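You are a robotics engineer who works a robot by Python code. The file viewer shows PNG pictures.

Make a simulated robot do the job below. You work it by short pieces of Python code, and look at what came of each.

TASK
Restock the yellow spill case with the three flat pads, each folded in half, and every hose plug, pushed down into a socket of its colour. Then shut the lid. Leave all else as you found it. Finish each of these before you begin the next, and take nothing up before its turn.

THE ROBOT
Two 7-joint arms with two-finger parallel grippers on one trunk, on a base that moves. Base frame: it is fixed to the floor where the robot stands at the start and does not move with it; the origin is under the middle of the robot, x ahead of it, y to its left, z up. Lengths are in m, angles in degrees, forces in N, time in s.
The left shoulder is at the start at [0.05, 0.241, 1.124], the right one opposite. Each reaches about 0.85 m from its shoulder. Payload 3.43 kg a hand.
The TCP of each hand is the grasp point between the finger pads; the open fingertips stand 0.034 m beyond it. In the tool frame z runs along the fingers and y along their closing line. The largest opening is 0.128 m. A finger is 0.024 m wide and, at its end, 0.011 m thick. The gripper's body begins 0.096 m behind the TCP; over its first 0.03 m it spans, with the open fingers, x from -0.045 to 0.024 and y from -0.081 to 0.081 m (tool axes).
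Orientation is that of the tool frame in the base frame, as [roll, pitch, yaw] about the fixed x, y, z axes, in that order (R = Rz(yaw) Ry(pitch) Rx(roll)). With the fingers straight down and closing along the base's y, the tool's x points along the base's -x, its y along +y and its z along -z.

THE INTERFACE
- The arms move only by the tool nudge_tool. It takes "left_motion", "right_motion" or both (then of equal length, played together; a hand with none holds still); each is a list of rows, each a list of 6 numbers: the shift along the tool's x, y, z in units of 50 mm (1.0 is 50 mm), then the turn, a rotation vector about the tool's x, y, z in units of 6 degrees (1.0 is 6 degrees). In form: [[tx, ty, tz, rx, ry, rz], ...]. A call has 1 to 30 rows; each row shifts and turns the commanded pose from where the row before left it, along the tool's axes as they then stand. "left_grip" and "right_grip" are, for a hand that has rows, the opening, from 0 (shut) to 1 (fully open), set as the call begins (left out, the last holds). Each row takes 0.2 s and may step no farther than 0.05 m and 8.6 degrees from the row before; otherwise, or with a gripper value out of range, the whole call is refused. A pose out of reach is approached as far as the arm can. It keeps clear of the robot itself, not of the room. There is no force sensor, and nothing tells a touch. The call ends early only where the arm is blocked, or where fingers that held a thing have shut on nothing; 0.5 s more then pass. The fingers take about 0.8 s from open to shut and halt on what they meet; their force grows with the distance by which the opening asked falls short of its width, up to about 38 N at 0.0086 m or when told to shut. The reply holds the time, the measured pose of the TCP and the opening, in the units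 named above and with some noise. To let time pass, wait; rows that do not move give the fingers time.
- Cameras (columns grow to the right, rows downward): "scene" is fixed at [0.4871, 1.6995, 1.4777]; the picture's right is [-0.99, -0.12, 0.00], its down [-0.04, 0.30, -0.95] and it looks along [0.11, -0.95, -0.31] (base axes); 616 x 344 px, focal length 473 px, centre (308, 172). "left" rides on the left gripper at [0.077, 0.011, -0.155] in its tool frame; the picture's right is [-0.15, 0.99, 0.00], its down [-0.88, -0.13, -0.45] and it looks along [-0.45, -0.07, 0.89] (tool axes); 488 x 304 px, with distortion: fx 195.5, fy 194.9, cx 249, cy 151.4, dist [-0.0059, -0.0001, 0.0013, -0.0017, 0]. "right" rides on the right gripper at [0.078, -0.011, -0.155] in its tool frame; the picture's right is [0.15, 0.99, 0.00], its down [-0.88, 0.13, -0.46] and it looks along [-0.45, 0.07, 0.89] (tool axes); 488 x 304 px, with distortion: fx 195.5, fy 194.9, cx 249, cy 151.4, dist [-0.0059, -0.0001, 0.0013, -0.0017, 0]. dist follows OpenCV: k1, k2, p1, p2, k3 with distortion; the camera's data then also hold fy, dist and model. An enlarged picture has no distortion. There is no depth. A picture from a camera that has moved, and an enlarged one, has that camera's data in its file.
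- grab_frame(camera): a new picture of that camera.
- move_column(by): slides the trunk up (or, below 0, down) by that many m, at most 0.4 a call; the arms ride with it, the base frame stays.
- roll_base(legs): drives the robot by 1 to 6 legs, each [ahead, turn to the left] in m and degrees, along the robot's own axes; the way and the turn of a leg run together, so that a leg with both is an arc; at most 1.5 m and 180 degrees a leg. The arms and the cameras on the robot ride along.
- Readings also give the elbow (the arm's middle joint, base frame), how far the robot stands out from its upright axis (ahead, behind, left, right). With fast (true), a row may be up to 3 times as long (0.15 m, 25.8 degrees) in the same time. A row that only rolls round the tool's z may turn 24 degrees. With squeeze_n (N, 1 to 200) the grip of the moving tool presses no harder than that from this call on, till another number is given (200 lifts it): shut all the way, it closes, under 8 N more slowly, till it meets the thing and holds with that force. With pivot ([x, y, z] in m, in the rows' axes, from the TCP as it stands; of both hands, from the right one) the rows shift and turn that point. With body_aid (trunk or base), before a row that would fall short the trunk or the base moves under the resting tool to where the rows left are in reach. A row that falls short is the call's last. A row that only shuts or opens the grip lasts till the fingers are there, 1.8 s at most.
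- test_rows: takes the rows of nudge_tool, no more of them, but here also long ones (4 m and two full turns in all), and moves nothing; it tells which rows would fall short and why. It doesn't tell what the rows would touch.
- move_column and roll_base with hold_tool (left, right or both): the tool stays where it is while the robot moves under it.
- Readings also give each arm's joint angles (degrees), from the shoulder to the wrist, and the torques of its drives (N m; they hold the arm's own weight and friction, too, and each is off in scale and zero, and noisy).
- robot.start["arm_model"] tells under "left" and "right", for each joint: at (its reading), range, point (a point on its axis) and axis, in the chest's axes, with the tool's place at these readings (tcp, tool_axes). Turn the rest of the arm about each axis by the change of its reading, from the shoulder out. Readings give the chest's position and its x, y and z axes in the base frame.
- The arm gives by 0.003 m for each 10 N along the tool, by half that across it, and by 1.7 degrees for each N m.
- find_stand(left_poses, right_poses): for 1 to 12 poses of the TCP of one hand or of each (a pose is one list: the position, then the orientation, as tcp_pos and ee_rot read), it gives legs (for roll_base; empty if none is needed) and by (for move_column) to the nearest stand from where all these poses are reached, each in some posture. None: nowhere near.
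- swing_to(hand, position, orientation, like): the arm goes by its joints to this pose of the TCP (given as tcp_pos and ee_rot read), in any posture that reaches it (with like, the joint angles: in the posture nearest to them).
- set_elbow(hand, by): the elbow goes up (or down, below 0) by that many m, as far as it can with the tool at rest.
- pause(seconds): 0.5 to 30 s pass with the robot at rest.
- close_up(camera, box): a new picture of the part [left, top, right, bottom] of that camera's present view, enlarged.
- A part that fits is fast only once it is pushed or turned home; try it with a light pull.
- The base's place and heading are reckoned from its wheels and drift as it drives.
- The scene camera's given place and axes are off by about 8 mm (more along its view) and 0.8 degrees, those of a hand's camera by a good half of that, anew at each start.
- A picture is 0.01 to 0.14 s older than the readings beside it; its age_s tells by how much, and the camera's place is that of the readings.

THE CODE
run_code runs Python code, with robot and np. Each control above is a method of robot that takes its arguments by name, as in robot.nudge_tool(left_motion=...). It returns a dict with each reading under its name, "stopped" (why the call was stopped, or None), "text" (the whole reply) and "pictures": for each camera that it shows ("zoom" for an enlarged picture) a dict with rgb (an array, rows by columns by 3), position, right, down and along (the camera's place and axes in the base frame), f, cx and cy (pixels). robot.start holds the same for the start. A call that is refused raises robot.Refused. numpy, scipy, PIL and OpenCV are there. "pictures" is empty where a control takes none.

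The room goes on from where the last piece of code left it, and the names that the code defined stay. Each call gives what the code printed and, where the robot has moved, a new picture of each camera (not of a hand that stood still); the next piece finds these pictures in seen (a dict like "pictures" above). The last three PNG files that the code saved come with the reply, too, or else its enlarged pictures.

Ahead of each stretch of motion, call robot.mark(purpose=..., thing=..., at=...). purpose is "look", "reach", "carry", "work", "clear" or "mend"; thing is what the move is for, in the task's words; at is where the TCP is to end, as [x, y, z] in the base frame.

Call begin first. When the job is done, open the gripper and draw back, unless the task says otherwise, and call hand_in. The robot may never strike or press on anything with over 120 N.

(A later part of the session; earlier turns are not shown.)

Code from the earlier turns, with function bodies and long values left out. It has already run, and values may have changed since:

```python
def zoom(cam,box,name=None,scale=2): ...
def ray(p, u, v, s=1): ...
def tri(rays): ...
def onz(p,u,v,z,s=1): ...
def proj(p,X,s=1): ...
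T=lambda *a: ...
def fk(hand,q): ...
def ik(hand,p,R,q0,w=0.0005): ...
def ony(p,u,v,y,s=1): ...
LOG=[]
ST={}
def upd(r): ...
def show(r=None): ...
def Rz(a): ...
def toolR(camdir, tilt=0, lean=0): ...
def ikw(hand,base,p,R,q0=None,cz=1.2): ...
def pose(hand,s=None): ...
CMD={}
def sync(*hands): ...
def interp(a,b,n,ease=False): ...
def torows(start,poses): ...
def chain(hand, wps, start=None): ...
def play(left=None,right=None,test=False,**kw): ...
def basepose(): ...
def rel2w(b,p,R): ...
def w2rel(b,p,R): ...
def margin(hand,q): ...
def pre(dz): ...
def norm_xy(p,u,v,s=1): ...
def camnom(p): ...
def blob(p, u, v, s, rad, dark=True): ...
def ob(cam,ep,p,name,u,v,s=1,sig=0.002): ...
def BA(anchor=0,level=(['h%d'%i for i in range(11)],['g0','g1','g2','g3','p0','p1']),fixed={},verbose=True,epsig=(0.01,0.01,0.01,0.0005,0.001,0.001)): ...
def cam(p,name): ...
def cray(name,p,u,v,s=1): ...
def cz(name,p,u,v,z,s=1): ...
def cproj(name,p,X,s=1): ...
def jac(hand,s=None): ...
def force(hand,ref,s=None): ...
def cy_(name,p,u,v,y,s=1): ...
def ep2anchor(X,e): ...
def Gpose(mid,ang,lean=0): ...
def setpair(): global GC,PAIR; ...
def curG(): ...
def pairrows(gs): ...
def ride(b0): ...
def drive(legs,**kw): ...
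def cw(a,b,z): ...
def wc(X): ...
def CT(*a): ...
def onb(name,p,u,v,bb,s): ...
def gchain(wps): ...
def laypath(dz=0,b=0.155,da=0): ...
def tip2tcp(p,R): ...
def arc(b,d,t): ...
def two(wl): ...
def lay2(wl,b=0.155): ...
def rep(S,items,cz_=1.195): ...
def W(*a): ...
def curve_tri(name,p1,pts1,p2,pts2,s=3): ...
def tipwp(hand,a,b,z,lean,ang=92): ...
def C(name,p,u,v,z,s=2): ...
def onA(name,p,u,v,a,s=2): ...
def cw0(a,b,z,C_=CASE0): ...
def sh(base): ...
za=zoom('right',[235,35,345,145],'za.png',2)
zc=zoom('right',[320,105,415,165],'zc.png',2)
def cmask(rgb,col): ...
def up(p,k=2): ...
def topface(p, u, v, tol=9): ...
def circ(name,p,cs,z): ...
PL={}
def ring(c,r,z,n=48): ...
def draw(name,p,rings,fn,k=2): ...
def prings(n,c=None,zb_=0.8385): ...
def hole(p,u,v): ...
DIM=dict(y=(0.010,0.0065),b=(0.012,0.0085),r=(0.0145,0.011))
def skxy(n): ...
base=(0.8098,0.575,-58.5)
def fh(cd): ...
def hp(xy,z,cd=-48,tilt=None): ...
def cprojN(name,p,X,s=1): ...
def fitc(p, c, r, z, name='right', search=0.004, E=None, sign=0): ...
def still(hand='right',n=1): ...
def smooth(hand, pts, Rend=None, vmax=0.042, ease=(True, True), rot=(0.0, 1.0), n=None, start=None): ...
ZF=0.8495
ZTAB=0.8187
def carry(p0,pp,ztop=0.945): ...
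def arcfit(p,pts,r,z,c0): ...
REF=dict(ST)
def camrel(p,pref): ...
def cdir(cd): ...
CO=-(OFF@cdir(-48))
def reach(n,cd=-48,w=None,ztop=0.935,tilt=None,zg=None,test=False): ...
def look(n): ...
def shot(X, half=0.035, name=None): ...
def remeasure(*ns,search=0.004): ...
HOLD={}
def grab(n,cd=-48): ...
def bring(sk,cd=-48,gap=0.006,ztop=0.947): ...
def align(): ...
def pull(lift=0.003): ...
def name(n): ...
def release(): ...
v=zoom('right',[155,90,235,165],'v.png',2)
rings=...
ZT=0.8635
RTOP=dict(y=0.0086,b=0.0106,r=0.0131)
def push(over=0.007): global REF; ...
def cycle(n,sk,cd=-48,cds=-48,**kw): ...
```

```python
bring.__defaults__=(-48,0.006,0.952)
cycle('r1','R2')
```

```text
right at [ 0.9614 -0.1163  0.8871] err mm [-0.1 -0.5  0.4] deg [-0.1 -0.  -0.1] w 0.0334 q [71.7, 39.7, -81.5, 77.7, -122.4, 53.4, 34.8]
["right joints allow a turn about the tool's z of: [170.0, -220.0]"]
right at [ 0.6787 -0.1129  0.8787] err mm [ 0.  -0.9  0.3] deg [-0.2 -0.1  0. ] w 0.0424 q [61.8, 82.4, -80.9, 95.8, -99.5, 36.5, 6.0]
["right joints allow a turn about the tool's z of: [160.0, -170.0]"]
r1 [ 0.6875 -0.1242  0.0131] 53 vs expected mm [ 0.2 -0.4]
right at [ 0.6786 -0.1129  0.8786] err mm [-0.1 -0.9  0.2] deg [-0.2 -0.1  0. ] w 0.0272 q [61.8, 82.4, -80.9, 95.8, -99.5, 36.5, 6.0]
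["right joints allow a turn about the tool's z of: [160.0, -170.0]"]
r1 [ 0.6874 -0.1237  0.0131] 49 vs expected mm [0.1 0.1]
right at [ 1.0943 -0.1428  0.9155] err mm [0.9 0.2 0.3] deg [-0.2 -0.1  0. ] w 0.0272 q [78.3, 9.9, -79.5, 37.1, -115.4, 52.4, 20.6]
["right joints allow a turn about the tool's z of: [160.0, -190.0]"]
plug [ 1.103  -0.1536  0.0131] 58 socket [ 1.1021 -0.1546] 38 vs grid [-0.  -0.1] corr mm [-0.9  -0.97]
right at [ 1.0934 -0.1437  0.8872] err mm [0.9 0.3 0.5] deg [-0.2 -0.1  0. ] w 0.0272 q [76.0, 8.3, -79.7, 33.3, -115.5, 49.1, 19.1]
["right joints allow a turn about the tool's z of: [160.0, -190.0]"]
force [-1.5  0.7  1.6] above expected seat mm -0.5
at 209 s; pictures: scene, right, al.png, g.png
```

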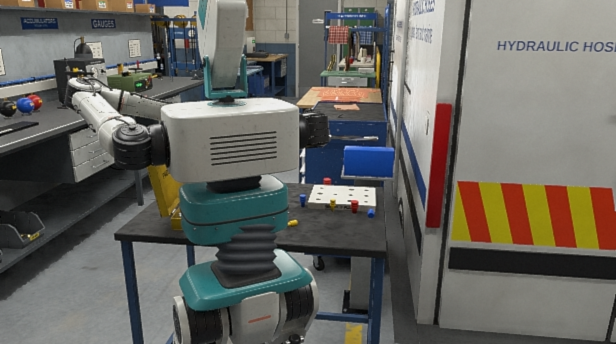

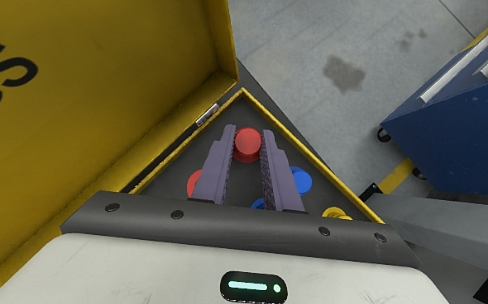

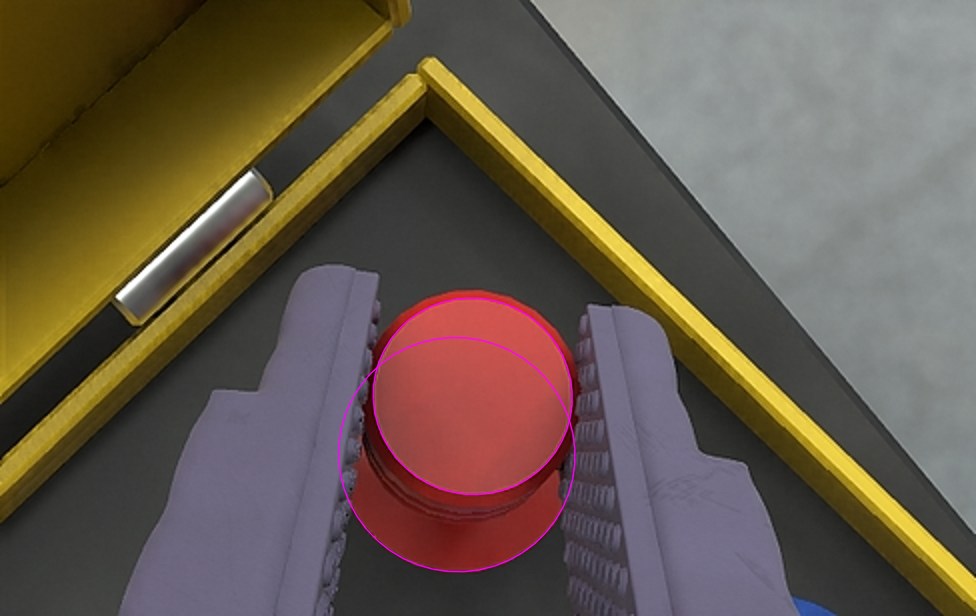

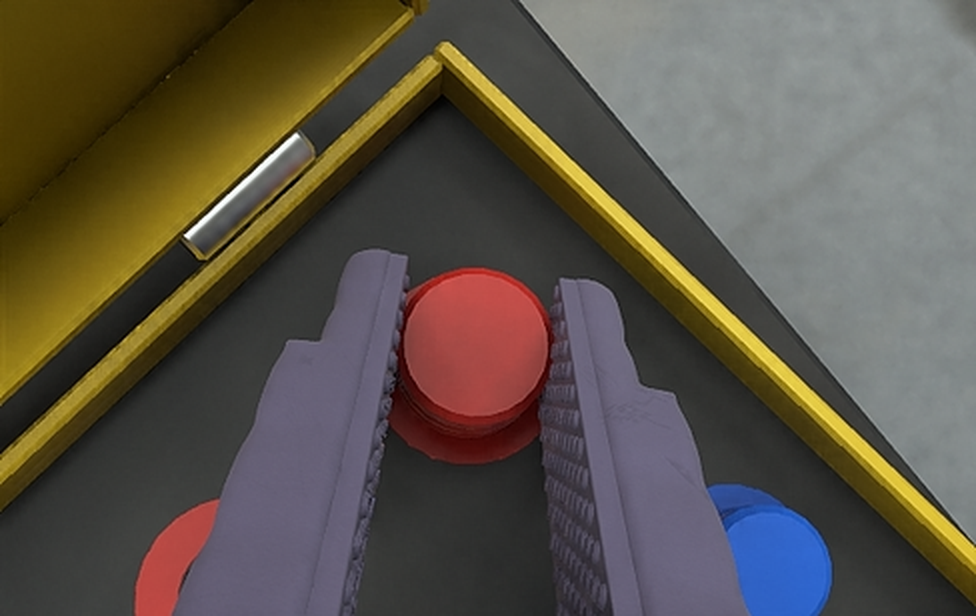

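```python
cycle('r2','R1',cd=-72,ztop=0.938)
```

```text
right at [ 1.0922 -0.1448  0.8871] err mm [-0.3 -0.8  0.4] deg [-0.2 -0.1 -0.1] w 0.0422 q [76.0, 8.3, -79.6, 33.1, -115.3, 49.0, 18.7]
["right joints allow a turn about the tool's z of: [160.0, -190.0]"]
right at [ 0.6153 -0.1353  0.879 ] err mm [-0.  -1.2  0.6] deg [ 0.1 -0.   0.1] w 0.0422 q [62.0, 84.7, -82.0, 96.6, -117.8, 40.7, 39.7]
["right joints allow a turn about the tool's z of: [130.0, -210.0]"]
r2 [ 0.6175 -0.1488  0.0131] 50 vs expected mm [-0.8 -0.5]
right at [ 0.6162 -0.1352  0.8787] err mm [ 0.9 -1.1  0.3] deg [ 0.1 -0.   0.1] w 0.0272 q [61.9, 84.6, -82.0, 96.6, -117.9, 40.8, 39.8]
["right joints allow a turn about the tool's z of: [130.0, -210.0]"]
r2 [ 0.62   -0.1481  0.0136] 48 vs expected mm [1.7 0.3]
right at [ 1.0872 -0.0816  0.915 ] err mm [ 0.8 -0.8 -0.2] deg [-0.1 -0.1  0.1] w 0.0272 q [76.4, 19.0, -81.7, 62.9, -124.5, 58.6, 39.3]
["right joints allow a turn about the tool's z of: [160.0, -220.0]"]
plug [ 1.0956 -0.0918  0.0131] 67 socket [ 1.0964 -0.0915] 39 vs grid [-0.1 -0. ] corr mm [0.72 0.3 ]
right at [ 1.0878 -0.0811  0.887 ] err mm [ 0.6 -0.6  0.3] deg [-0.1 -0.1  0.1] w 0.0272 q [74.0, 18.0, -82.5, 60.7, -126.0, 55.8, 39.5]
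["right joints allow a turn about the tool's z of: [150.0, -220.0]"]
force [-2.1  1.8  1.5] above expected seat mm -0.7
at 219 s; pictures: scene, right, al.png, g.png
```

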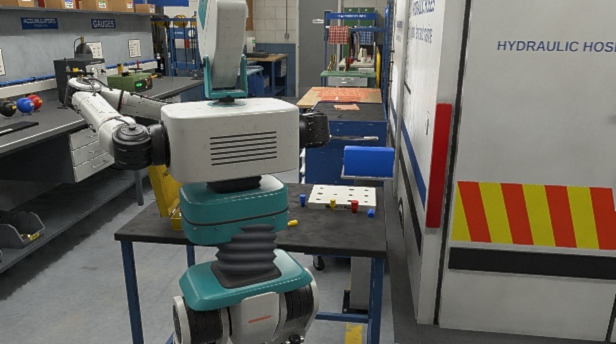

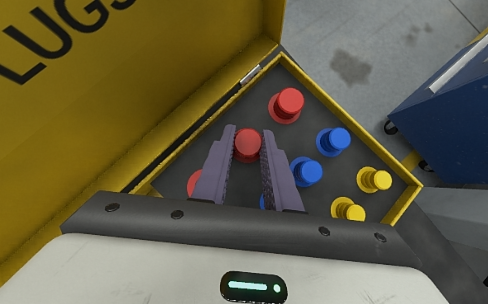

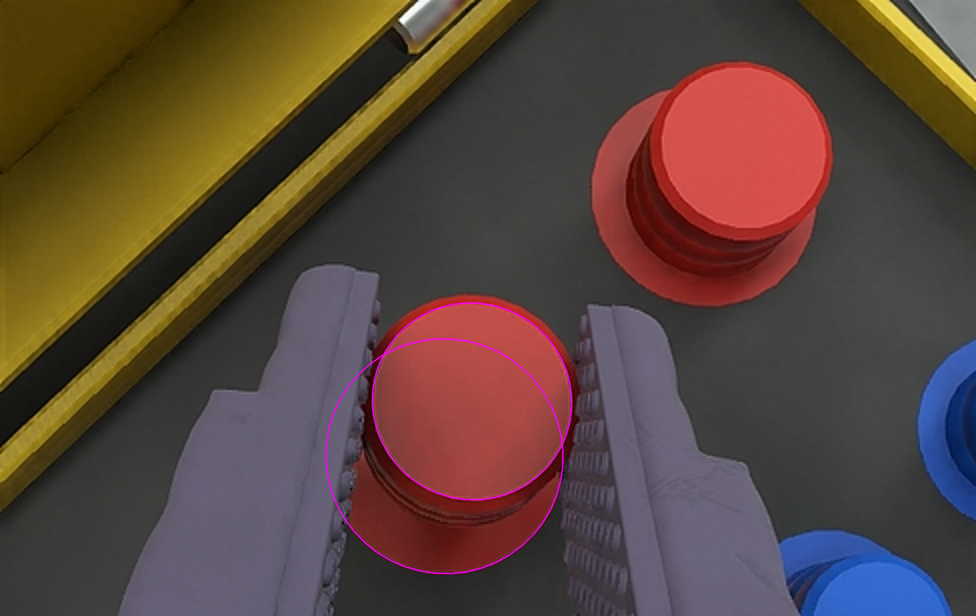

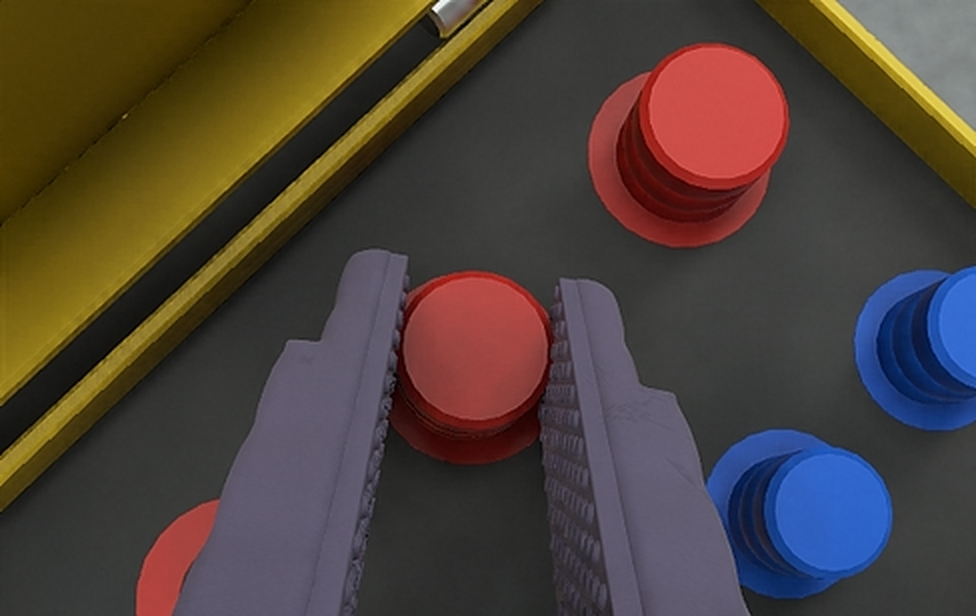

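```python
sl=zoom('left',[0,200,120,290],'sl.png',2)
sy=zoom('left',[65,158,125,198],'sy.png',2)
ss=zoom('scene',[275,175,390,235],'ss.png',2)
```

```text
at 219 s; pictures: sl.png, sy.png, ss.png
```

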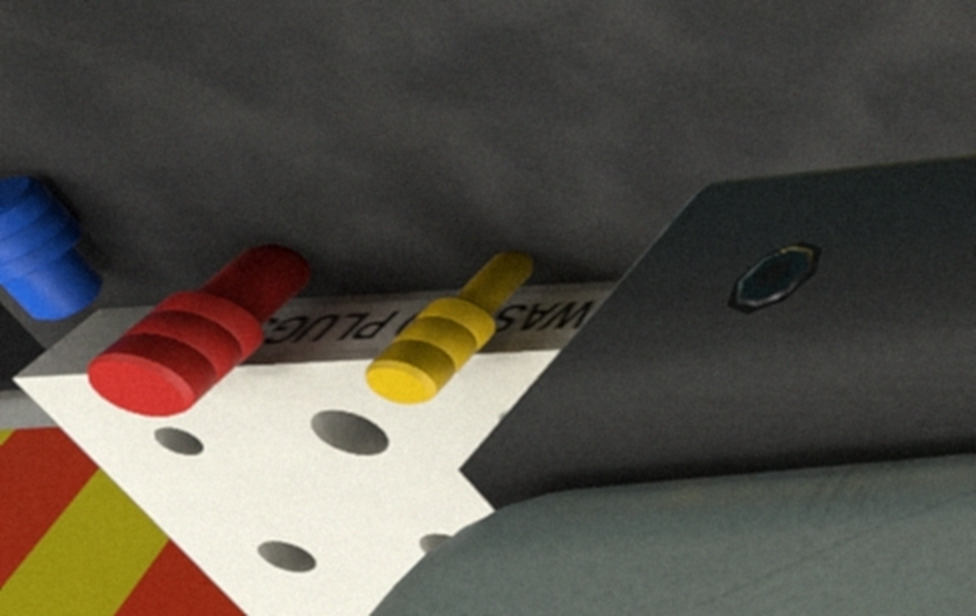

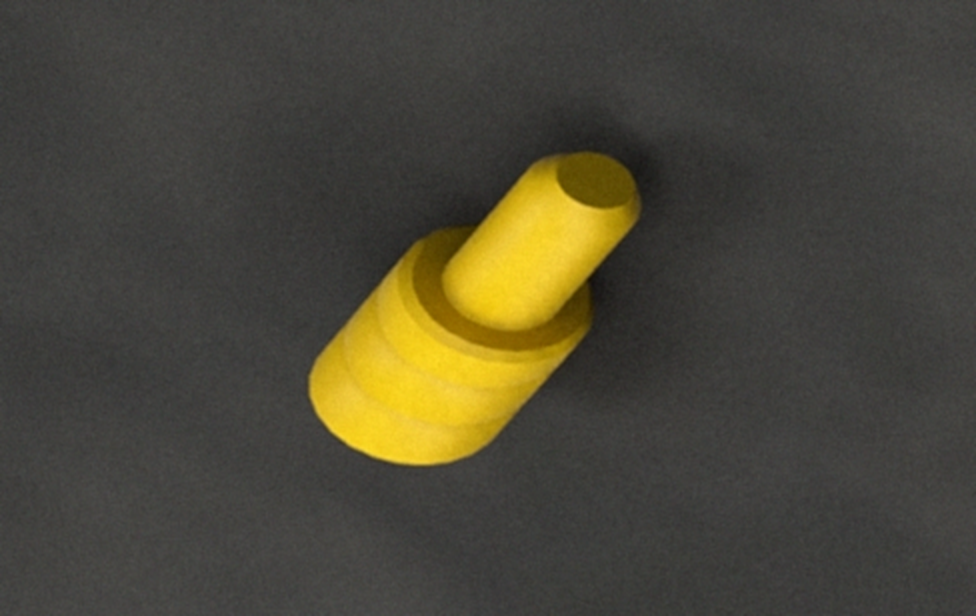

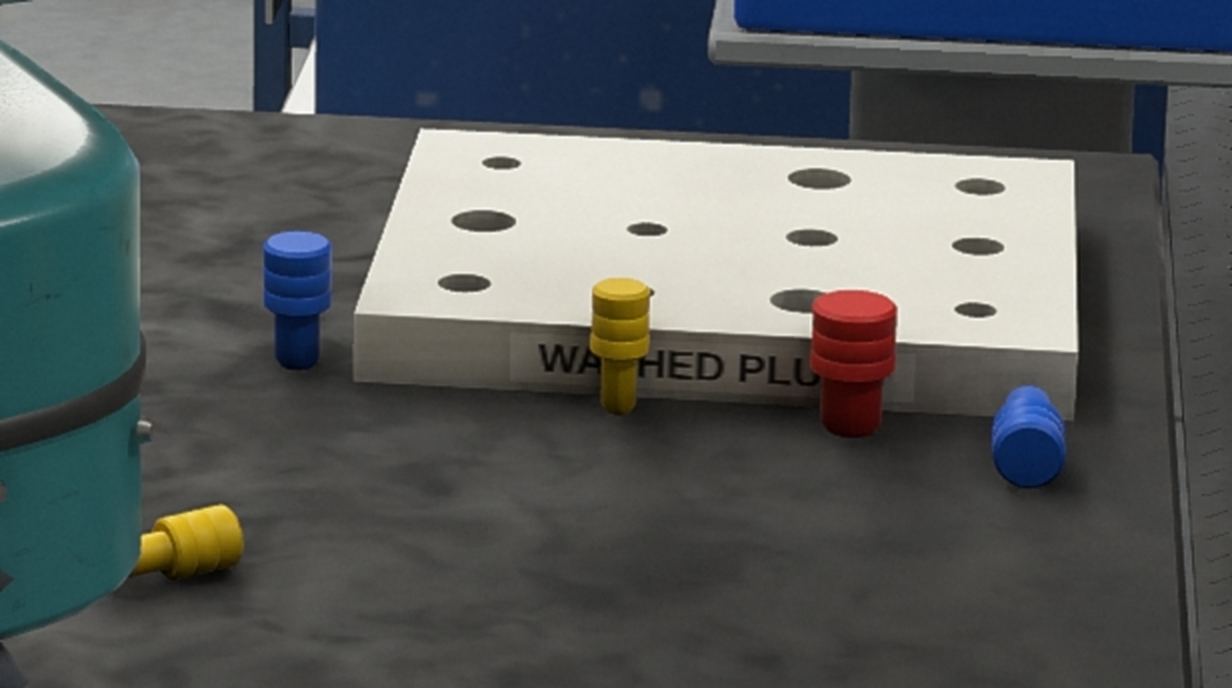

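```python
for n,(u,v),(u2,v2) in (('y3',(402,381),(507,270)),('r3',(137,386),(272,272))):
    a=cz('left',sl,u,v,ZT,2); b=cz('left',sl,u2,v2,ZTAB+0.002,2); print(n,a.round(4),b.round(4)); PL[n]=a[:2]
print('rack near-left corner',cz('left',sl,13,378,0.8446,2).round(4),'edge',cz('left',sl,557,350,0.8446,2).round(4))
print('b4 stem end',cz('left',sl,62,292,ZTAB+0.012,2).round(4))
print('y4 tip',cz('left',sy,596,181,ZTAB+0.010,2).round(4),'shoulder',cz('left',sy,502,288,ZTAB+0.010,2).round(4),'top',cz('left',sy,405,400,ZTAB+0.010,2).round(4))
def SC(u,v,z): return ep2anchor(cz('scene',ss,u,v,z,2),0).round(4)
try:
    for n,(u,v,z) in dict(b3=(298,241,ZT),y3=(621,287,ZT),r3=(855,303,ZT),rackNR=(355,315,.8446),rackNL=(1078,352,.8446),rackFR=(420,129,.8446),b4top=(1030,457,ZTAB+0.012),b4tip=(1027,408,ZTAB+0.012),y4top=(228,533,ZTAB+0.01)).items(): print(n,SC(u,v,z))
except Exception as e: print(e)
for i,L_ in enumerate(LOG[-60:]):
    if L_.get('pictures') and 'left' in L_['pictures']: print(len(LOG)-60+i,L_['t'],cproj('left',L_['pictures']['left'],[0.69,0.052,ZT]).round(0))
```

```text
y3 [0.5822 0.0907 0.8635] [0.5771 0.087  0.8207]
r3 [0.5002 0.0967 0.8635] [0.498  0.0942 0.8207]
rack near-left corner [0.4249 0.0813 0.8446] edge [0.6087 0.0763 0.8446]
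b4 stem end [0.4408 0.103  0.8307]
y4 tip [0.7353 0.2628 0.8287] shoulder [0.7175 0.2497 0.8287] top [0.6984 0.2354 0.8287]
b3 [0.6984 0.057  0.8633]
y3 [0.5832 0.0884 0.8632]
r3 [0.5031 0.0938 0.8632]
rackNR [0.676  0.0775 0.8443]
rackNL [0.4265 0.0817 0.8443]
rackFR [ 0.6718 -0.1232  0.8444]
b4top [0.4435 0.1438 0.8304]
b4tip [0.4436 0.1005 0.8304]
y4top [0.7004 0.2338 0.8284]
at 219 s; pictures: none, as the robot has not moved
```

```python
PL['b3']=np.array([0.693,0.054]); PL['y3']=np.array([0.579,0.087]); PL['r3']=np.array([0.499,0.093])
q0=np.array([62,85,-82,96,-118,41,40.])
for n in ('b3','y3','r3'):
    for tilt in (25,):
        for cd in (-40,-55,-70,-90):
            p,R=hp(PL[n],0.853,cd,tilt); q,e,pts=ikw('right',base,p,R,q0,cz=1.194); print(n,tilt,cd,q.round(0),'e %.3f'%e,'el',pts[3].round(2))
print('lying')
for n,c,az in (('b4',(0.440,0.128),-90),('y4',(0.704,0.241),36.5)):
    for tilt in (35,45,55):
        R=toolR(az,-tilt); p=tip2tcp([c[0],c[1],0.829],R)
        for qs in (q0,np.array([30,100,-80,130,-120,50,100.]),np.array([0,60,-40,130,0,-60,-40.]),np.array([60,120,-100,120,-60,60,-90.])):
            q,e,pts=ikw('right',base,p,R,qs,cz=1.194); print(n,tilt,q.round(0),'e %.3f'%e,'el',pts[3].round(2),'wr',pts[5].round(2))
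```

```text
b3 25 -40 [  60.   96.  -83.  129. -112.   46.   22.] e 0.000 el [0.36 0.25 1.2 ]
b3 25 -55 [  60.   94.  -84.  133. -124.   53.   47.] e 0.000 el [0.37 0.24 1.2 ]
b3 25 -70 [  60.   90.  -83.  135. -131.   63.   69.] e 0.000 el [0.38 0.23 1.19]
b3 25 -90 [  61.   82.  -82.  135. -134.   78.   92.] e 0.000 el [0.4  0.2  1.16]
y3 25 -40 [ 59. 118. -92. 129. -94.  33.  -8.] e 0.000 el [0.33 0.35 1.26]
y3 25 -55 [  55.  118.  -90.  134. -114.   33.   26.] e 0.000 el [0.33 0.35 1.27]
y3 25 -70 [  60.  115.  -93.  139. -129.   42.   53.] e 0.000 el [0.33 0.34 1.25]
y3 25 -90 [  62.  109.  -93.  142. -137.   58.   82.] e 0.000 el [0.34 0.31 1.23]
r3 25 -40 [  76.  128. -104.  120.  -80.   42.  -35.] e 0.000 el [0.32 0.42 1.23]
r3 25 -55 [ 63. 128. -99. 126. -91.  30.  -7.] e 0.000 el [0.33 0.4  1.27]
r3 25 -70 [  54.  127.  -96.  132. -114.   28.   31.] e 0.000 el [0.34 0.39 1.29]
r3 25 -90 [  63.  124.  -99.  137. -131.   43.   65.] e 0.000 el [0.33 0.39 1.26]
lying
b4 35 [  82.  144. -125.  135. -149.   30.   52.] e 0.000 el [0.34 0.51 1.22] wr [0.44 0.28 1.05]
b4 35 [  72.  139. -123.  135. -162.   26.   72.] e 0.000 el [0.33 0.48 1.25] wr [0.44 0.28 1.05]
b4 35 [ -6. 124. -85. 135. -46. -44. -13.] e 0.000 el [0.41 0.25 1.35] wr [0.44 0.28 1.05]
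b4 35 [  50.  130. -116.  135.  -14.  -25.  -66.] e 0.000 el [0.34 0.4  1.31] wr [0.44 0.28 1.05]
b4 45 [  81.  145. -129.  133. -162.   22.   62.] e 0.020 el [0.34 0.51 1.22] wr [0.43 0.29 1.03]
b4 45 [  81.  145. -129.  133. -162.   22.   62.] e 0.020 el [0.34 0.51 1.22] wr [0.43 0.29 1.03]
b4 45 [-18. 115. -83. 135. -51. -66. -11.] e 0.000 el [0.4  0.22 1.3 ] wr [0.44 0.32 1.02]
b4 45 [  73.  140. -135.  135.  -28.  -26.  -72.] e 0.000 el [0.33 0.48 1.25] wr [0.44 0.32 1.02]
b4 55 [  83.  145. -131.  129. -162.   14.   60.] e 0.051 el [0.34 0.52 1.21] wr [0.41 0.29 1.02]
b4 55 [  83.  145. -131.  129. -162.   14.   60.] e 0.051 el [0.34 0.52 1.21] wr [0.41 0.29 1.02]
b4 55 [-26. 106. -80. 131. -54. -83. -13.] e 0.000 el [0.39 0.22 1.25] wr [0.44 0.35 0.98]
b4 55 [  82.  145. -145.  131.  -55.  -27.  -56.] e 0.003 el [0.34 0.52 1.21] wr [0.44 0.35 0.99]
y4 35 [ 62.  99. -98. 129. -69.  49. -85.] e 0.000 el [0.35 0.27 1.21] wr [0.58 0.15 1.05]
y4 35 [ 48.  99. -86. 129. -68.  47. -86.] e 0.000 el [0.36 0.26 1.22] wr [0.58 0.15 1.05]
y4 35 [ -13.  109.  -34.  129.  -49.   32. -100.] e 0.000 el [0.4  0.22 1.28] wr [0.58 0.15 1.05]
y4 35 [ 62.  99. -98. 129. -69.  49. -85.] e 0.000 el [0.35 0.27 1.21] wr [0.58 0.15 1.05]
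y4 45 [  66.   98. -106.  120.  -52.   51. -104.] e 0.000 el [0.35 0.27 1.2 ] wr [0.55 0.13 1.02]
y4 45 [ -44.  128.  -25.  120. -162.  -37.   16.] e 0.000 el [0.49 0.16 1.31] wr [0.55 0.13 1.02]
y4 45 [  -3.  102.  -45.  120.  -37.   42. -116.] e 0.000 el [0.38 0.23 1.24] wr [0.55 0.13 1.02]
y4 45 [  62.   98. -103.  120.  -52.   50. -104.] e 0.000 el [0.35 0.26 1.2 ] wr [0.55 0.13 1.02]
y4 55 [  61.   95. -106.  111.  -35.   55. -121.] e 0.000 el [0.36 0.25 1.19] wr [0.53 0.11 0.98]
y4 55 [ -52.  123.  -20.  111. -162.  -49.   13.] e 0.000 el [0.48 0.15 1.28] wr [0.53 0.11 0.98]
y4 55 [  -2.   96.  -48.  111.  -28.   52. -128.] e 0.000 el [0.37 0.23 1.21] wr [0.53 0.11 0.98]
y4 55 [  61.   95. -106.  111.  -35.   55. -121.] e 0.000 el [0.36 0.25 1.19] wr [0.53 0.11 0.98]
at 219 s; pictures: none, as the robot has not moved
```

```python
DEL=0.004
def above(n,cd,tilt=25,zg=0.853,h=0.022,ztop=0.938):
    pg,Rg=hp(PL[n]+CO*cdir(cd),zg+h,cd,tilt); p0=CMD['right'][0]; d=pg-p0; d[2]=0; u=d/np.linalg.norm(d)
    pts=[p0+[0,0,0.026]-CMD['right'][1][:,2]*[1,1,0]*0.006,np.r_[(p0+u*0.05)[:2],ztop],np.r_[(pg-u*0.05)[:2],ztop-0.006],pg]
    Rr=smooth('right',pts,Rg,rot=(0.1,0.9))
    r=robot.test_rows(right_motion=torows(CMD['right'],Rr))
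    if 'every row is in reach' not in r['text']: print(r['text']); return None
    robot.mark(purpose='reach',thing=name(n),at=(pg-[0,0,h]).tolist())
    return play(right=Rr,right_grip=(2*DIM[n[0]][0]+0.013)/0.128)
def look(n,search=0.004):
    g=zoom('right',[200,90,300,170],'g.png',2); c,k=fitc(g,PL[n],RTOP[n[0]],ZT,search=search); print(n,c.round(4),k,'vs expected mm',((c[:2]-PL[n])*1000).round(1)); return c,k
release(); above('b3',-55); c,k=look('b3',0.008)
```

```text
right at [ 1.0879 -0.0812  0.887 ] err mm [ 0.7 -0.7  0.3] deg [-0.1 -0.1  0.2] w 0.0422 q [74.0, 18.0, -82.5, 60.6, -126.0, 55.8, 39.4]
["right joints allow a turn about the tool's z of: [150.0, -220.0]"]
right at [0.6882 0.0624 0.9066] err mm [-0.1 -1.   0.8] deg [ 0.  -0.2 -0. ] w 0.0372 q [66.4, 95.4, -84.6, 134.3, -119.0, 56.3, 44.5]
["right joints allow a turn about the tool's z of: [120.0, -210.0]"]
b3 [0.6971 0.0583 0.0112] 40 vs expected mm [4.1 4.3]
at 223 s; pictures: scene, right, g.png
```

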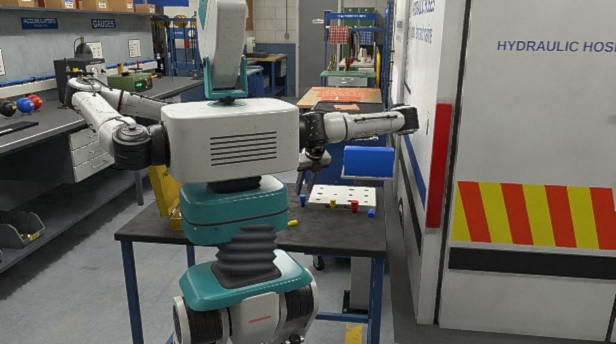

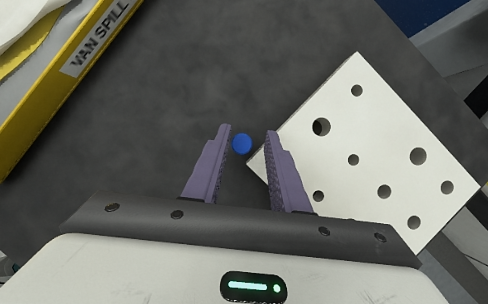

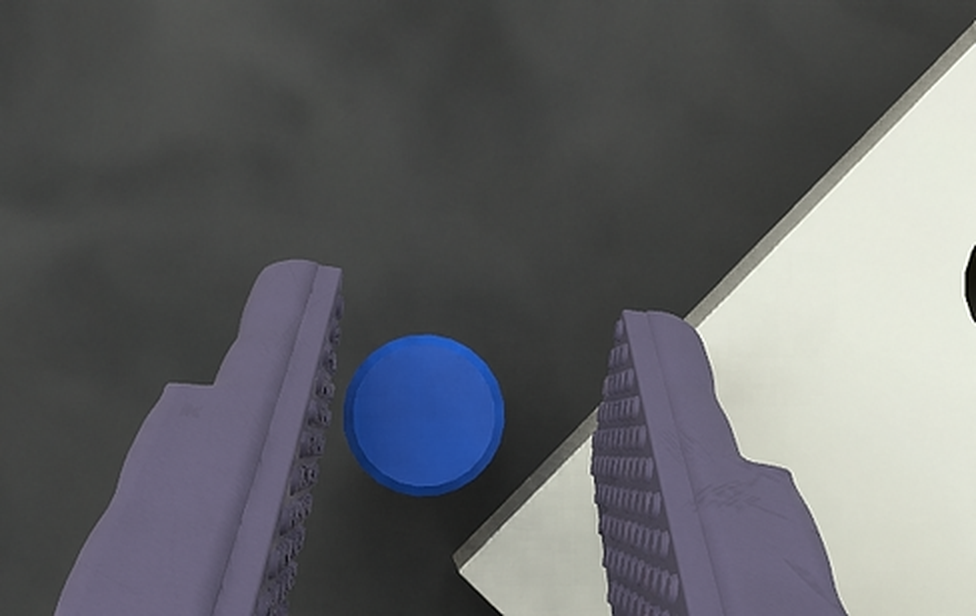

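```python
def look(n,search=0.004):
    g=zoom('right',[200,90,300,170],'g.png',2); HOLD['g']=g
    c1,k1=fitc(g,PL[n],RTOP[n[0]],ZT,search=search,sign=1); c2,k2=fitc(g,PL[n],DIM[n[0]][0],ZT-0.0013,search=search)
    s1=k1-3e4*abs(c1[2]-RTOP[n[0]]); s2=k2-3e4*abs(c2[2]-DIM[n[0]][0]); c,k=(c1,k1) if s1>=s2 else (c2,k2)
    print(n,c1.round(4),k1,c2.round(4),k2,'vs expected mm',((c[:2]-PL[n])*1000).round(1)); return c,k
c,k=look('b3',0.008); print('rack NR',cz('right',HOLD['g'],459,570,0.8446,2).round(4))
PL['b3']=c[:2]
def down(n,cd,tilt=25,zg=0.853):
    pg,Rg=hp(PL[n]+CO*cdir(cd),zg,cd,tilt); pg[:2]-=(pose('right')[0]-CMD['right'][0])[:2]*0.6
    play(right=chain('right',[(pg+[0,0,0.014],Rg,1),(pg+[0,0,0.003],Rg,1),(pg,Rg,1)]))
if k>35 and np.abs(c[:2]-[0.6971,0.0583]).max()<0.0015:
    down('b3',-55); grab('b3'); bring('B1'); align()
```

```text
b3 [0.6967 0.059  0.0105] 52 [0.6967 0.059  0.012 ] 72 vs expected mm [3.7 5. ]
rack NR [0.6753 0.0732 0.8446]
right at [0.6927 0.0671 0.884 ] err mm [ 0.6 -1.9  0.2] deg [ 0.1 -0.1 -0. ] w 0.0372 q [63.8, 93.3, -86.9, 133.8, -124.6, 54.2, 48.5]
["right joints allow a turn about the tool's z of: [120.0, -220.0]"]
right at [0.6927 0.0677 0.8841] err mm [ 0.6 -1.3  0.3] deg [ 0.1 -0.1 -0. ] w 0.0224 q [63.8, 93.4, -86.9, 133.9, -124.6, 54.3, 48.5]
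["right joints allow a turn about the tool's z of: [120.0, -220.0]"]
b3 [0.698  0.0594 0.0105] 56 [0.698  0.0594 0.012 ] 54 vs expected mm [1.3 0.4]
right at [ 1.0218 -0.0661  0.9212] err mm [ 0.4 -0.7  0.6] deg [ 0.   0.1 -0. ] w 0.0224 q [78.2, 27.0, -80.7, 71.2, -115.4, 69.5, 35.5]
["right joints allow a turn about the tool's z of: [160.0, -210.0]"]
plug [ 1.0279 -0.0739  0.0105] 58 socket [ 1.0281 -0.0739] 39 vs grid [-0.3  0. ] corr mm [ 0.17 -0.07]
at 228 s; pictures: scene, right, g.png, al.png
```

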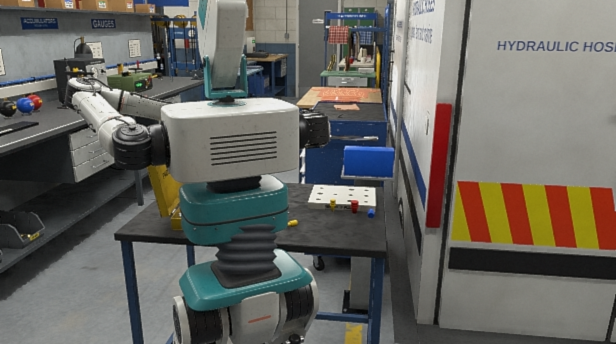

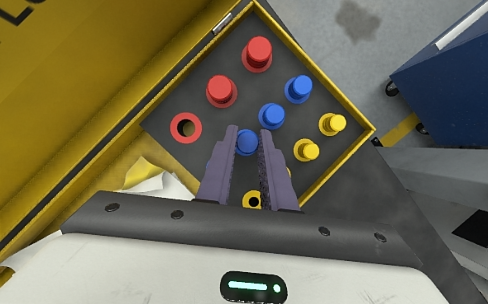

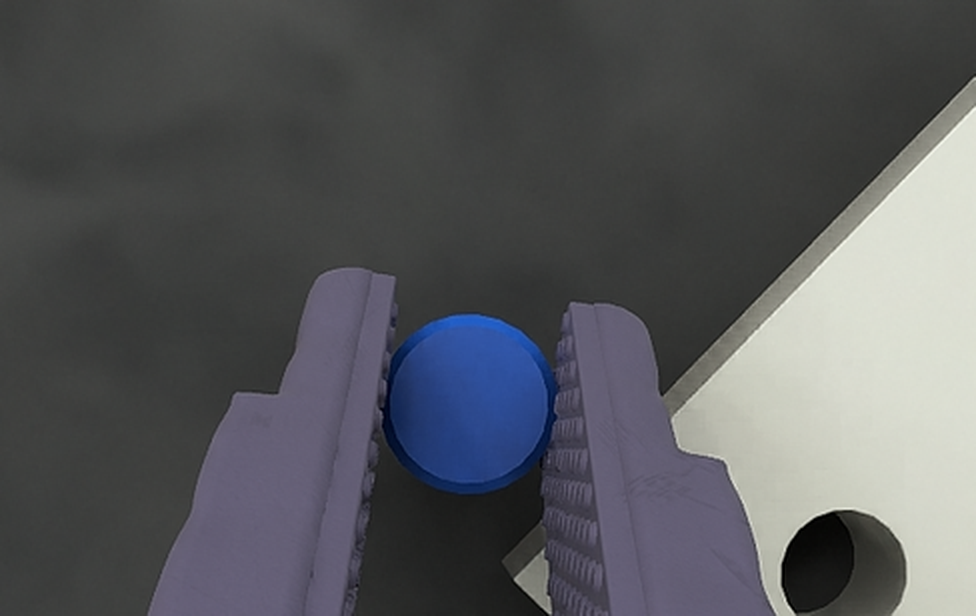

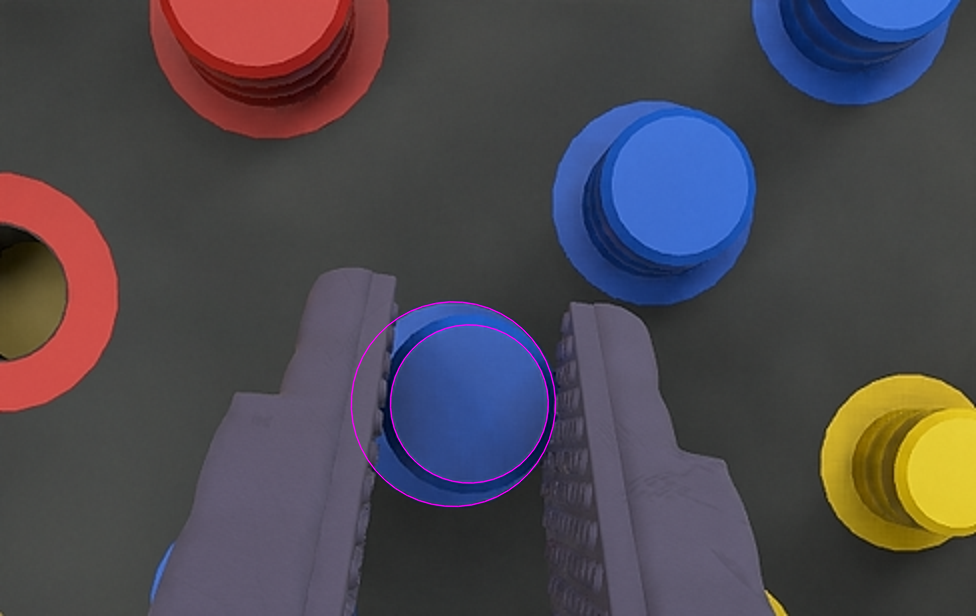

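```python
h=push()
PL['y3']=np.array([0.5815,0.090]); PL['r3']=np.array([0.501,0.096])
if abs(h)<0.0012:
    release(); above('y3',-62); c,k=look('y3',0.006)
```

```text
right at [ 1.0224 -0.0665  0.8928] err mm [ 0.9 -1.   0.7] deg [-0.1 -0.1 -0. ] w 0.0224 q [75.6, 26.5, -81.5, 69.7, -117.0, 66.4, 35.6]
["right joints allow a turn about the tool's z of: [160.0, -210.0]"]
force [ 1.7 -1.1  0.2] above expected seat mm -0.3
right at [ 1.022  -0.0665  0.8926] err mm [ 0.5 -1.   0.5] deg [-0. -0. -0.] w 0.0374 q [75.6, 26.5, -81.5, 69.7, -117.0, 66.4, 35.6]
["right joints allow a turn about the tool's z of: [160.0, -210.0]"]
right at [0.5775 0.0992 0.9059] err mm [-0.5 -0.7  0.1] deg [-0.2 -0.2  0.1] w 0.0334 q [66.5, 119.8, -93.4, 138.8, -115.6, 43.2, 33.3]
["right joints allow a turn about the tool's z of: [150.0, -270.0]"]
y3 [0.5813 0.0885 0.01  ] 72 [0.5813 0.0885 0.01  ] 72 vs expected mm [-0.2 -1.5]
at 234 s; pictures: scene, right, g.png
```

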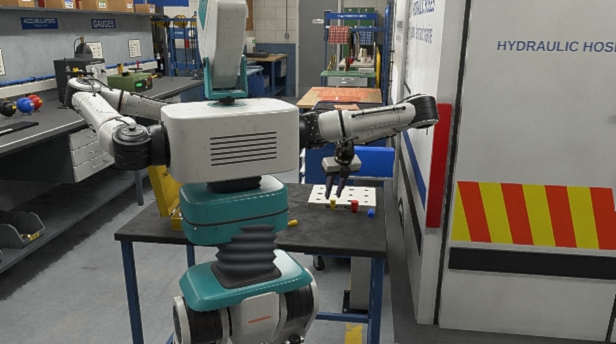

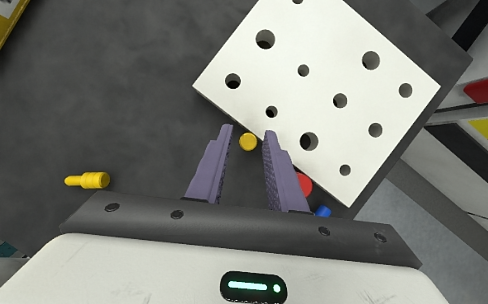

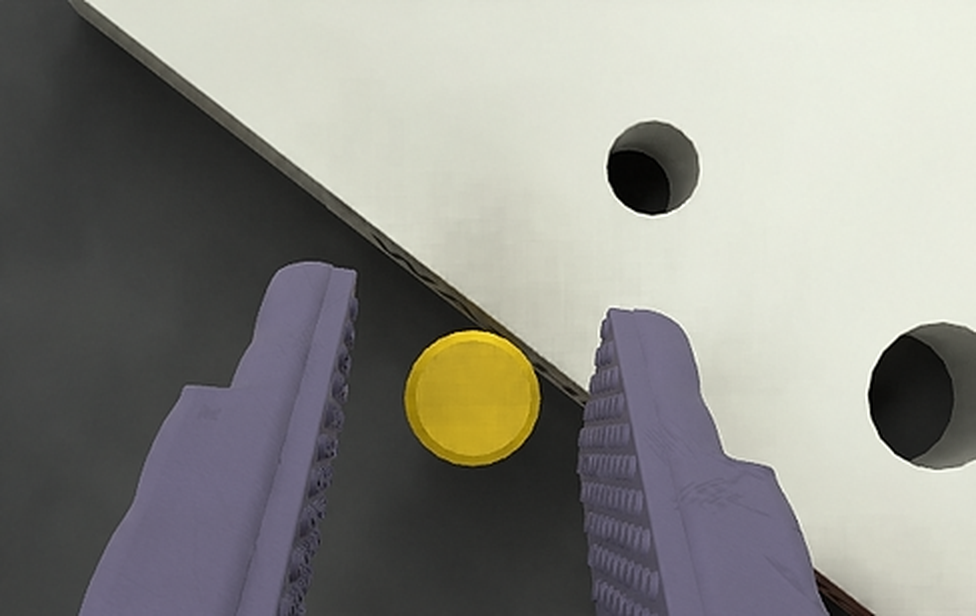

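```python
PL['y3']=c[:2]
Y4a=zoom('right',[55,158,120,202],'y4a.png',2)
def carry(p0,pp,ztop=0.945):
    d=pp-p0; d[2]=0; u=d/np.linalg.norm(d)
    return [p0+[0,0,0.034]+u*0.002,np.r_[(p0+u*0.05)[:2],ztop],np.r_[(pp-u*0.05)[:2],ztop+0.002],pp+[0,0,0.014]-u*0.003,pp]
bring.__defaults__=(-48,0.006,0.957)
down('y3',-62); grab('y3'); bring('Y1'); align()
```

```text
right at [0.5776 0.0979 0.8838] err mm [-0.4 -0.9 -0. ] deg [-0.1 -0.2  0.1] w 0.0334 q [66.0, 117.1, -97.7, 137.1, -121.6, 40.7, 37.1]
["right joints allow a turn about the tool's z of: [170.0, -270.0]"]
right at [0.5776 0.0976 0.8839] err mm [-0.4 -1.2  0.1] deg [ 0.3 -0.1  0.1] w 0.0185 q [65.9, 116.9, -97.2, 136.8, -120.4, 41.1, 36.5]
["right joints allow a turn about the tool's z of: [170.0, -270.0]"]
y3 [0.5824 0.0882 0.0092] 33 [0.5819 0.0889 0.01  ] 51 vs expected mm [0.7 0.4]
right at [ 0.9611 -0.0725  0.9204] err mm [ 0.8 -1.2 -0.2] deg [ 0.1 -0.   0.1] w 0.0184 q [74.4, 37.6, -76.4, 81.2, -116.2, 70.9, 33.6]
["right joints allow a turn about the tool's z of: [170.0, -210.0]"]
plug [ 0.9673 -0.0804  0.0085] 61 socket [ 0.967  -0.0799] 39 vs grid [ 0.5 -0.2] corr mm [-0.3   0.53]
at 239 s; pictures: scene, right, y4a.png, g.png, al.png
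```

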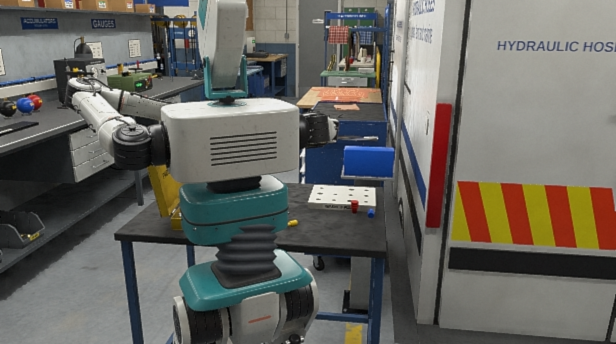

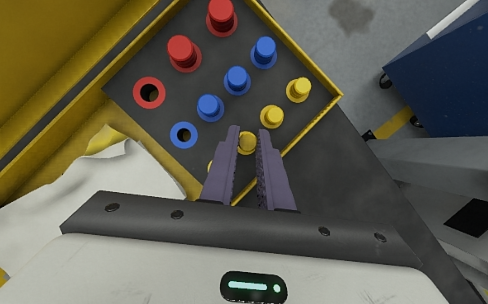

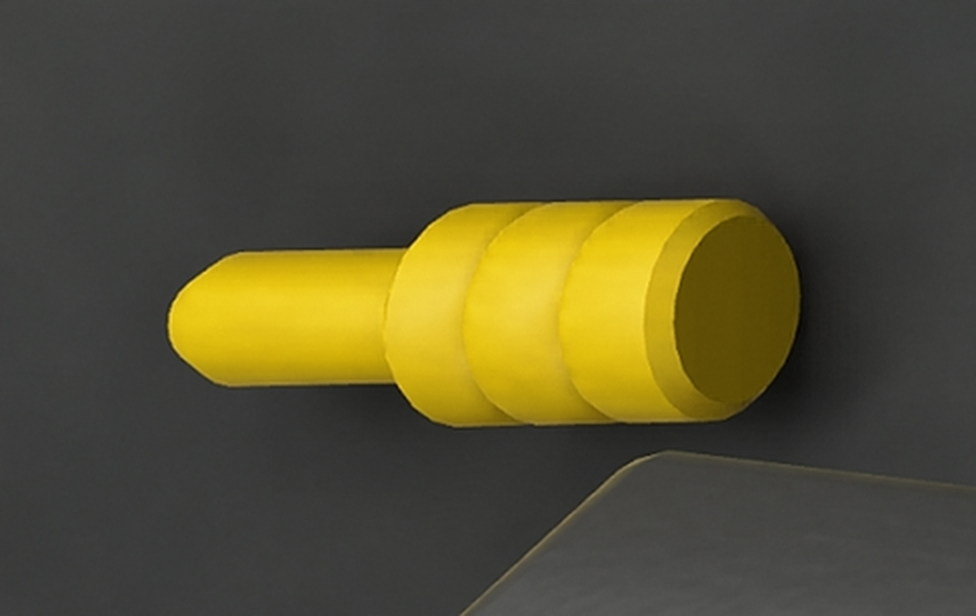

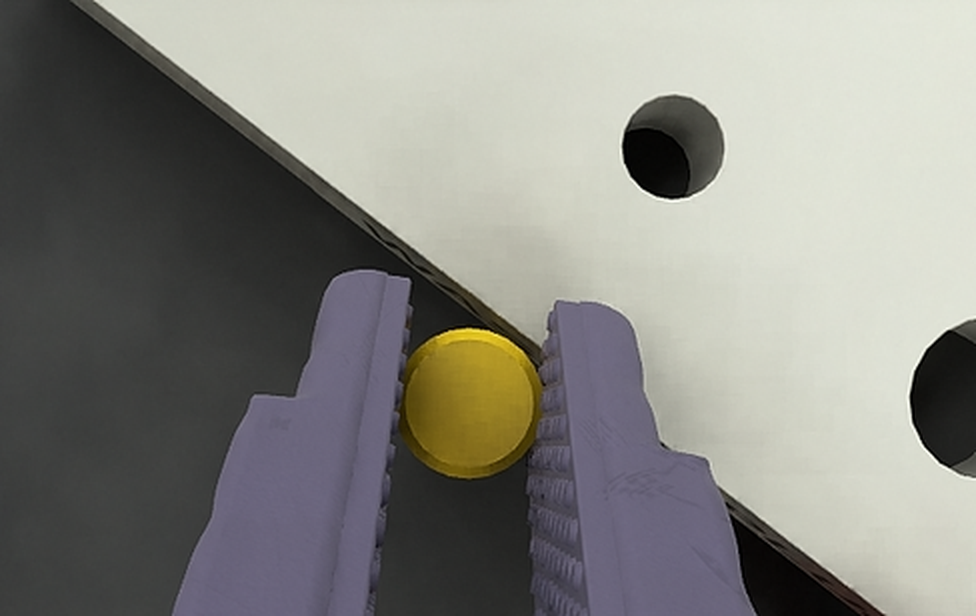

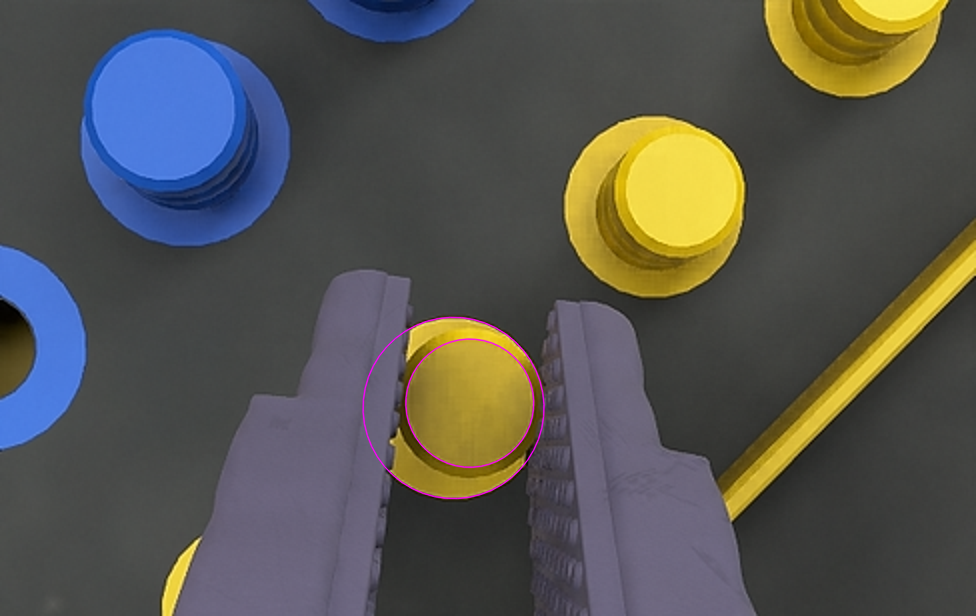

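```python
h=push()
PL['r3']=np.array([0.501,0.0945])
if abs(h)<0.0012:
    release(); above('r3',-62); c,k=look('r3',0.006)
    B4a=shot([0.441,0.122,0.83],0.035,'b4a.png')
```

```text
right at [ 0.9606 -0.0719  0.8926] err mm [ 0.6 -1.2  0.5] deg [ 0.1 -0.1  0. ] w 0.0184 q [71.8, 37.3, -77.1, 80.3, -118.0, 67.9, 33.9]
["right joints allow a turn about the tool's z of: [170.0, -210.0]"]
force [-1.2  0.3  1.8] above expected seat mm -0.5
right at [ 0.9607 -0.0717  0.8926] err mm [ 0.7 -1.   0.5] deg [ 0.1 -0.   0.1] w 0.0334 q [71.8, 37.2, -77.2, 80.3, -118.0, 67.9, 33.9]
["right joints allow a turn about the tool's z of: [170.0, -210.0]"]
right at [0.4971 0.1034 0.9063] err mm [-0.4 -1.   0.5] deg [-0.2  0.1 -0.1] w 0.0424 q [63.2, 130.4, -95.6, 131.1, -97.9, 34.1, 7.4]
["right joints allow a turn about the tool's z of: [170.0, -180.0]"]
r3 [0.5015 0.0943 0.0137] 37 [0.5011 0.095  0.0145] 69 vs expected mm [0.1 0.5]
at 245 s; pictures: scene, right, g.png, b4a.png
```

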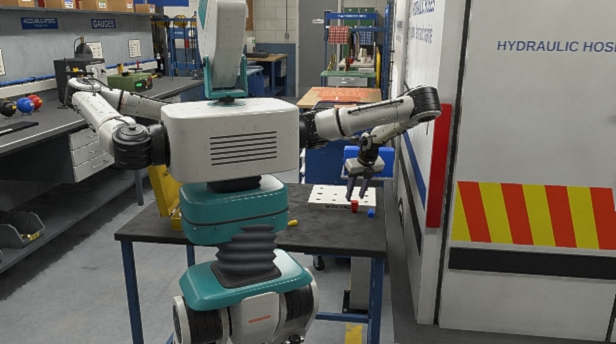

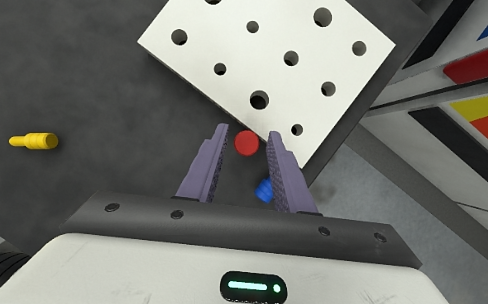

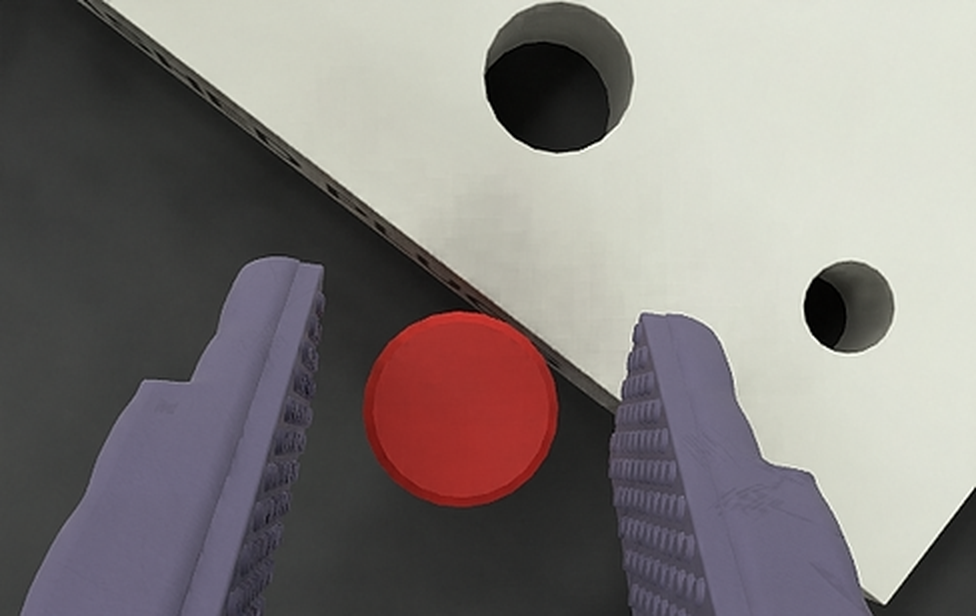

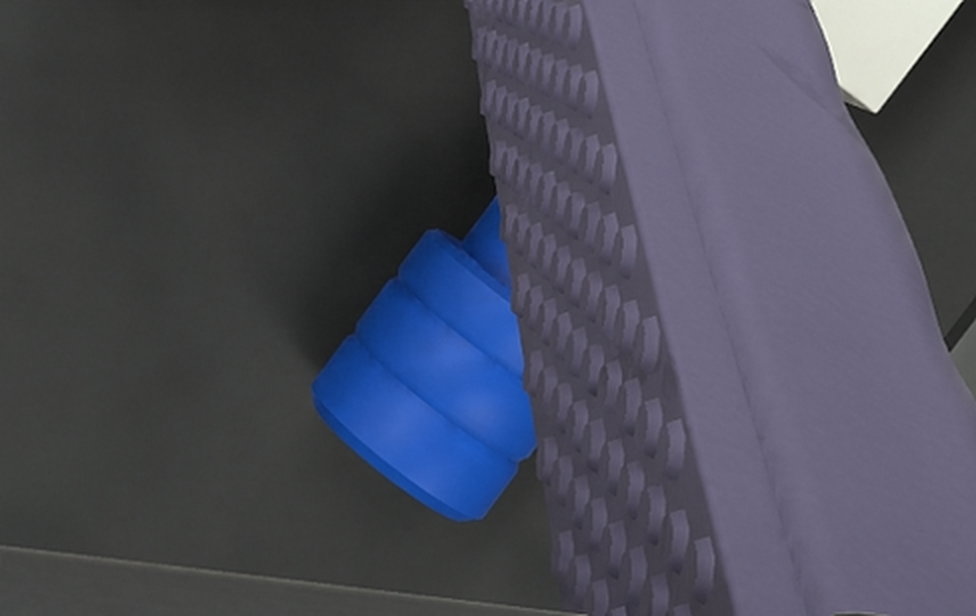

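```python
PL['r3']=c[:2]
Y4b=shot([0.717,0.249,0.829],0.03)
down('r3',-62); grab('r3')
B4b=shot([0.441,0.122,0.83],0.035,'b4b.png')
bring('R0'); align()
```

```text
right at [0.4976 0.1044 0.8839] err mm [-0.2 -1.   0.1] deg [-0.1  0.2 -0.1] w 0.0424 q [63.2, 127.7, -99.9, 129.9, -103.8, 31.0, 11.4]
["right joints allow a turn about the tool's z of: [170.0, -250.0]"]
right at [0.4977 0.1043 0.8839] err mm [-0.1 -1.1  0.1] deg [-0.1  0.2 -0.1] w 0.0272 q [63.2, 127.8, -99.9, 129.9, -103.8, 31.0, 11.3]
["right joints allow a turn about the tool's z of: [170.0, -250.0]"]
r3 [0.5024 0.0943 0.0137] 35 [0.502  0.095  0.0145] 53 vs expected mm [0.9 0. ]
right at [ 1.0842 -0.0207  0.921 ] err mm [ 0.  -1.2  0.4] deg [-0.3 -0.3  0.2] w 0.0272 q [74.1, 16.4, -73.8, 68.2, -124.4, 74.9, 39.8]
["right joints allow a turn about the tool's z of: [150.0, -220.0]"]
plug [ 1.0907 -0.0288  0.0131] 69 socket [ 1.0905 -0.0282] 39 vs grid [-0.3  0.2] corr mm [-0.19  0.6 ]
at 251 s; pictures: scene, right, g.png, b4b.png, al.png
```

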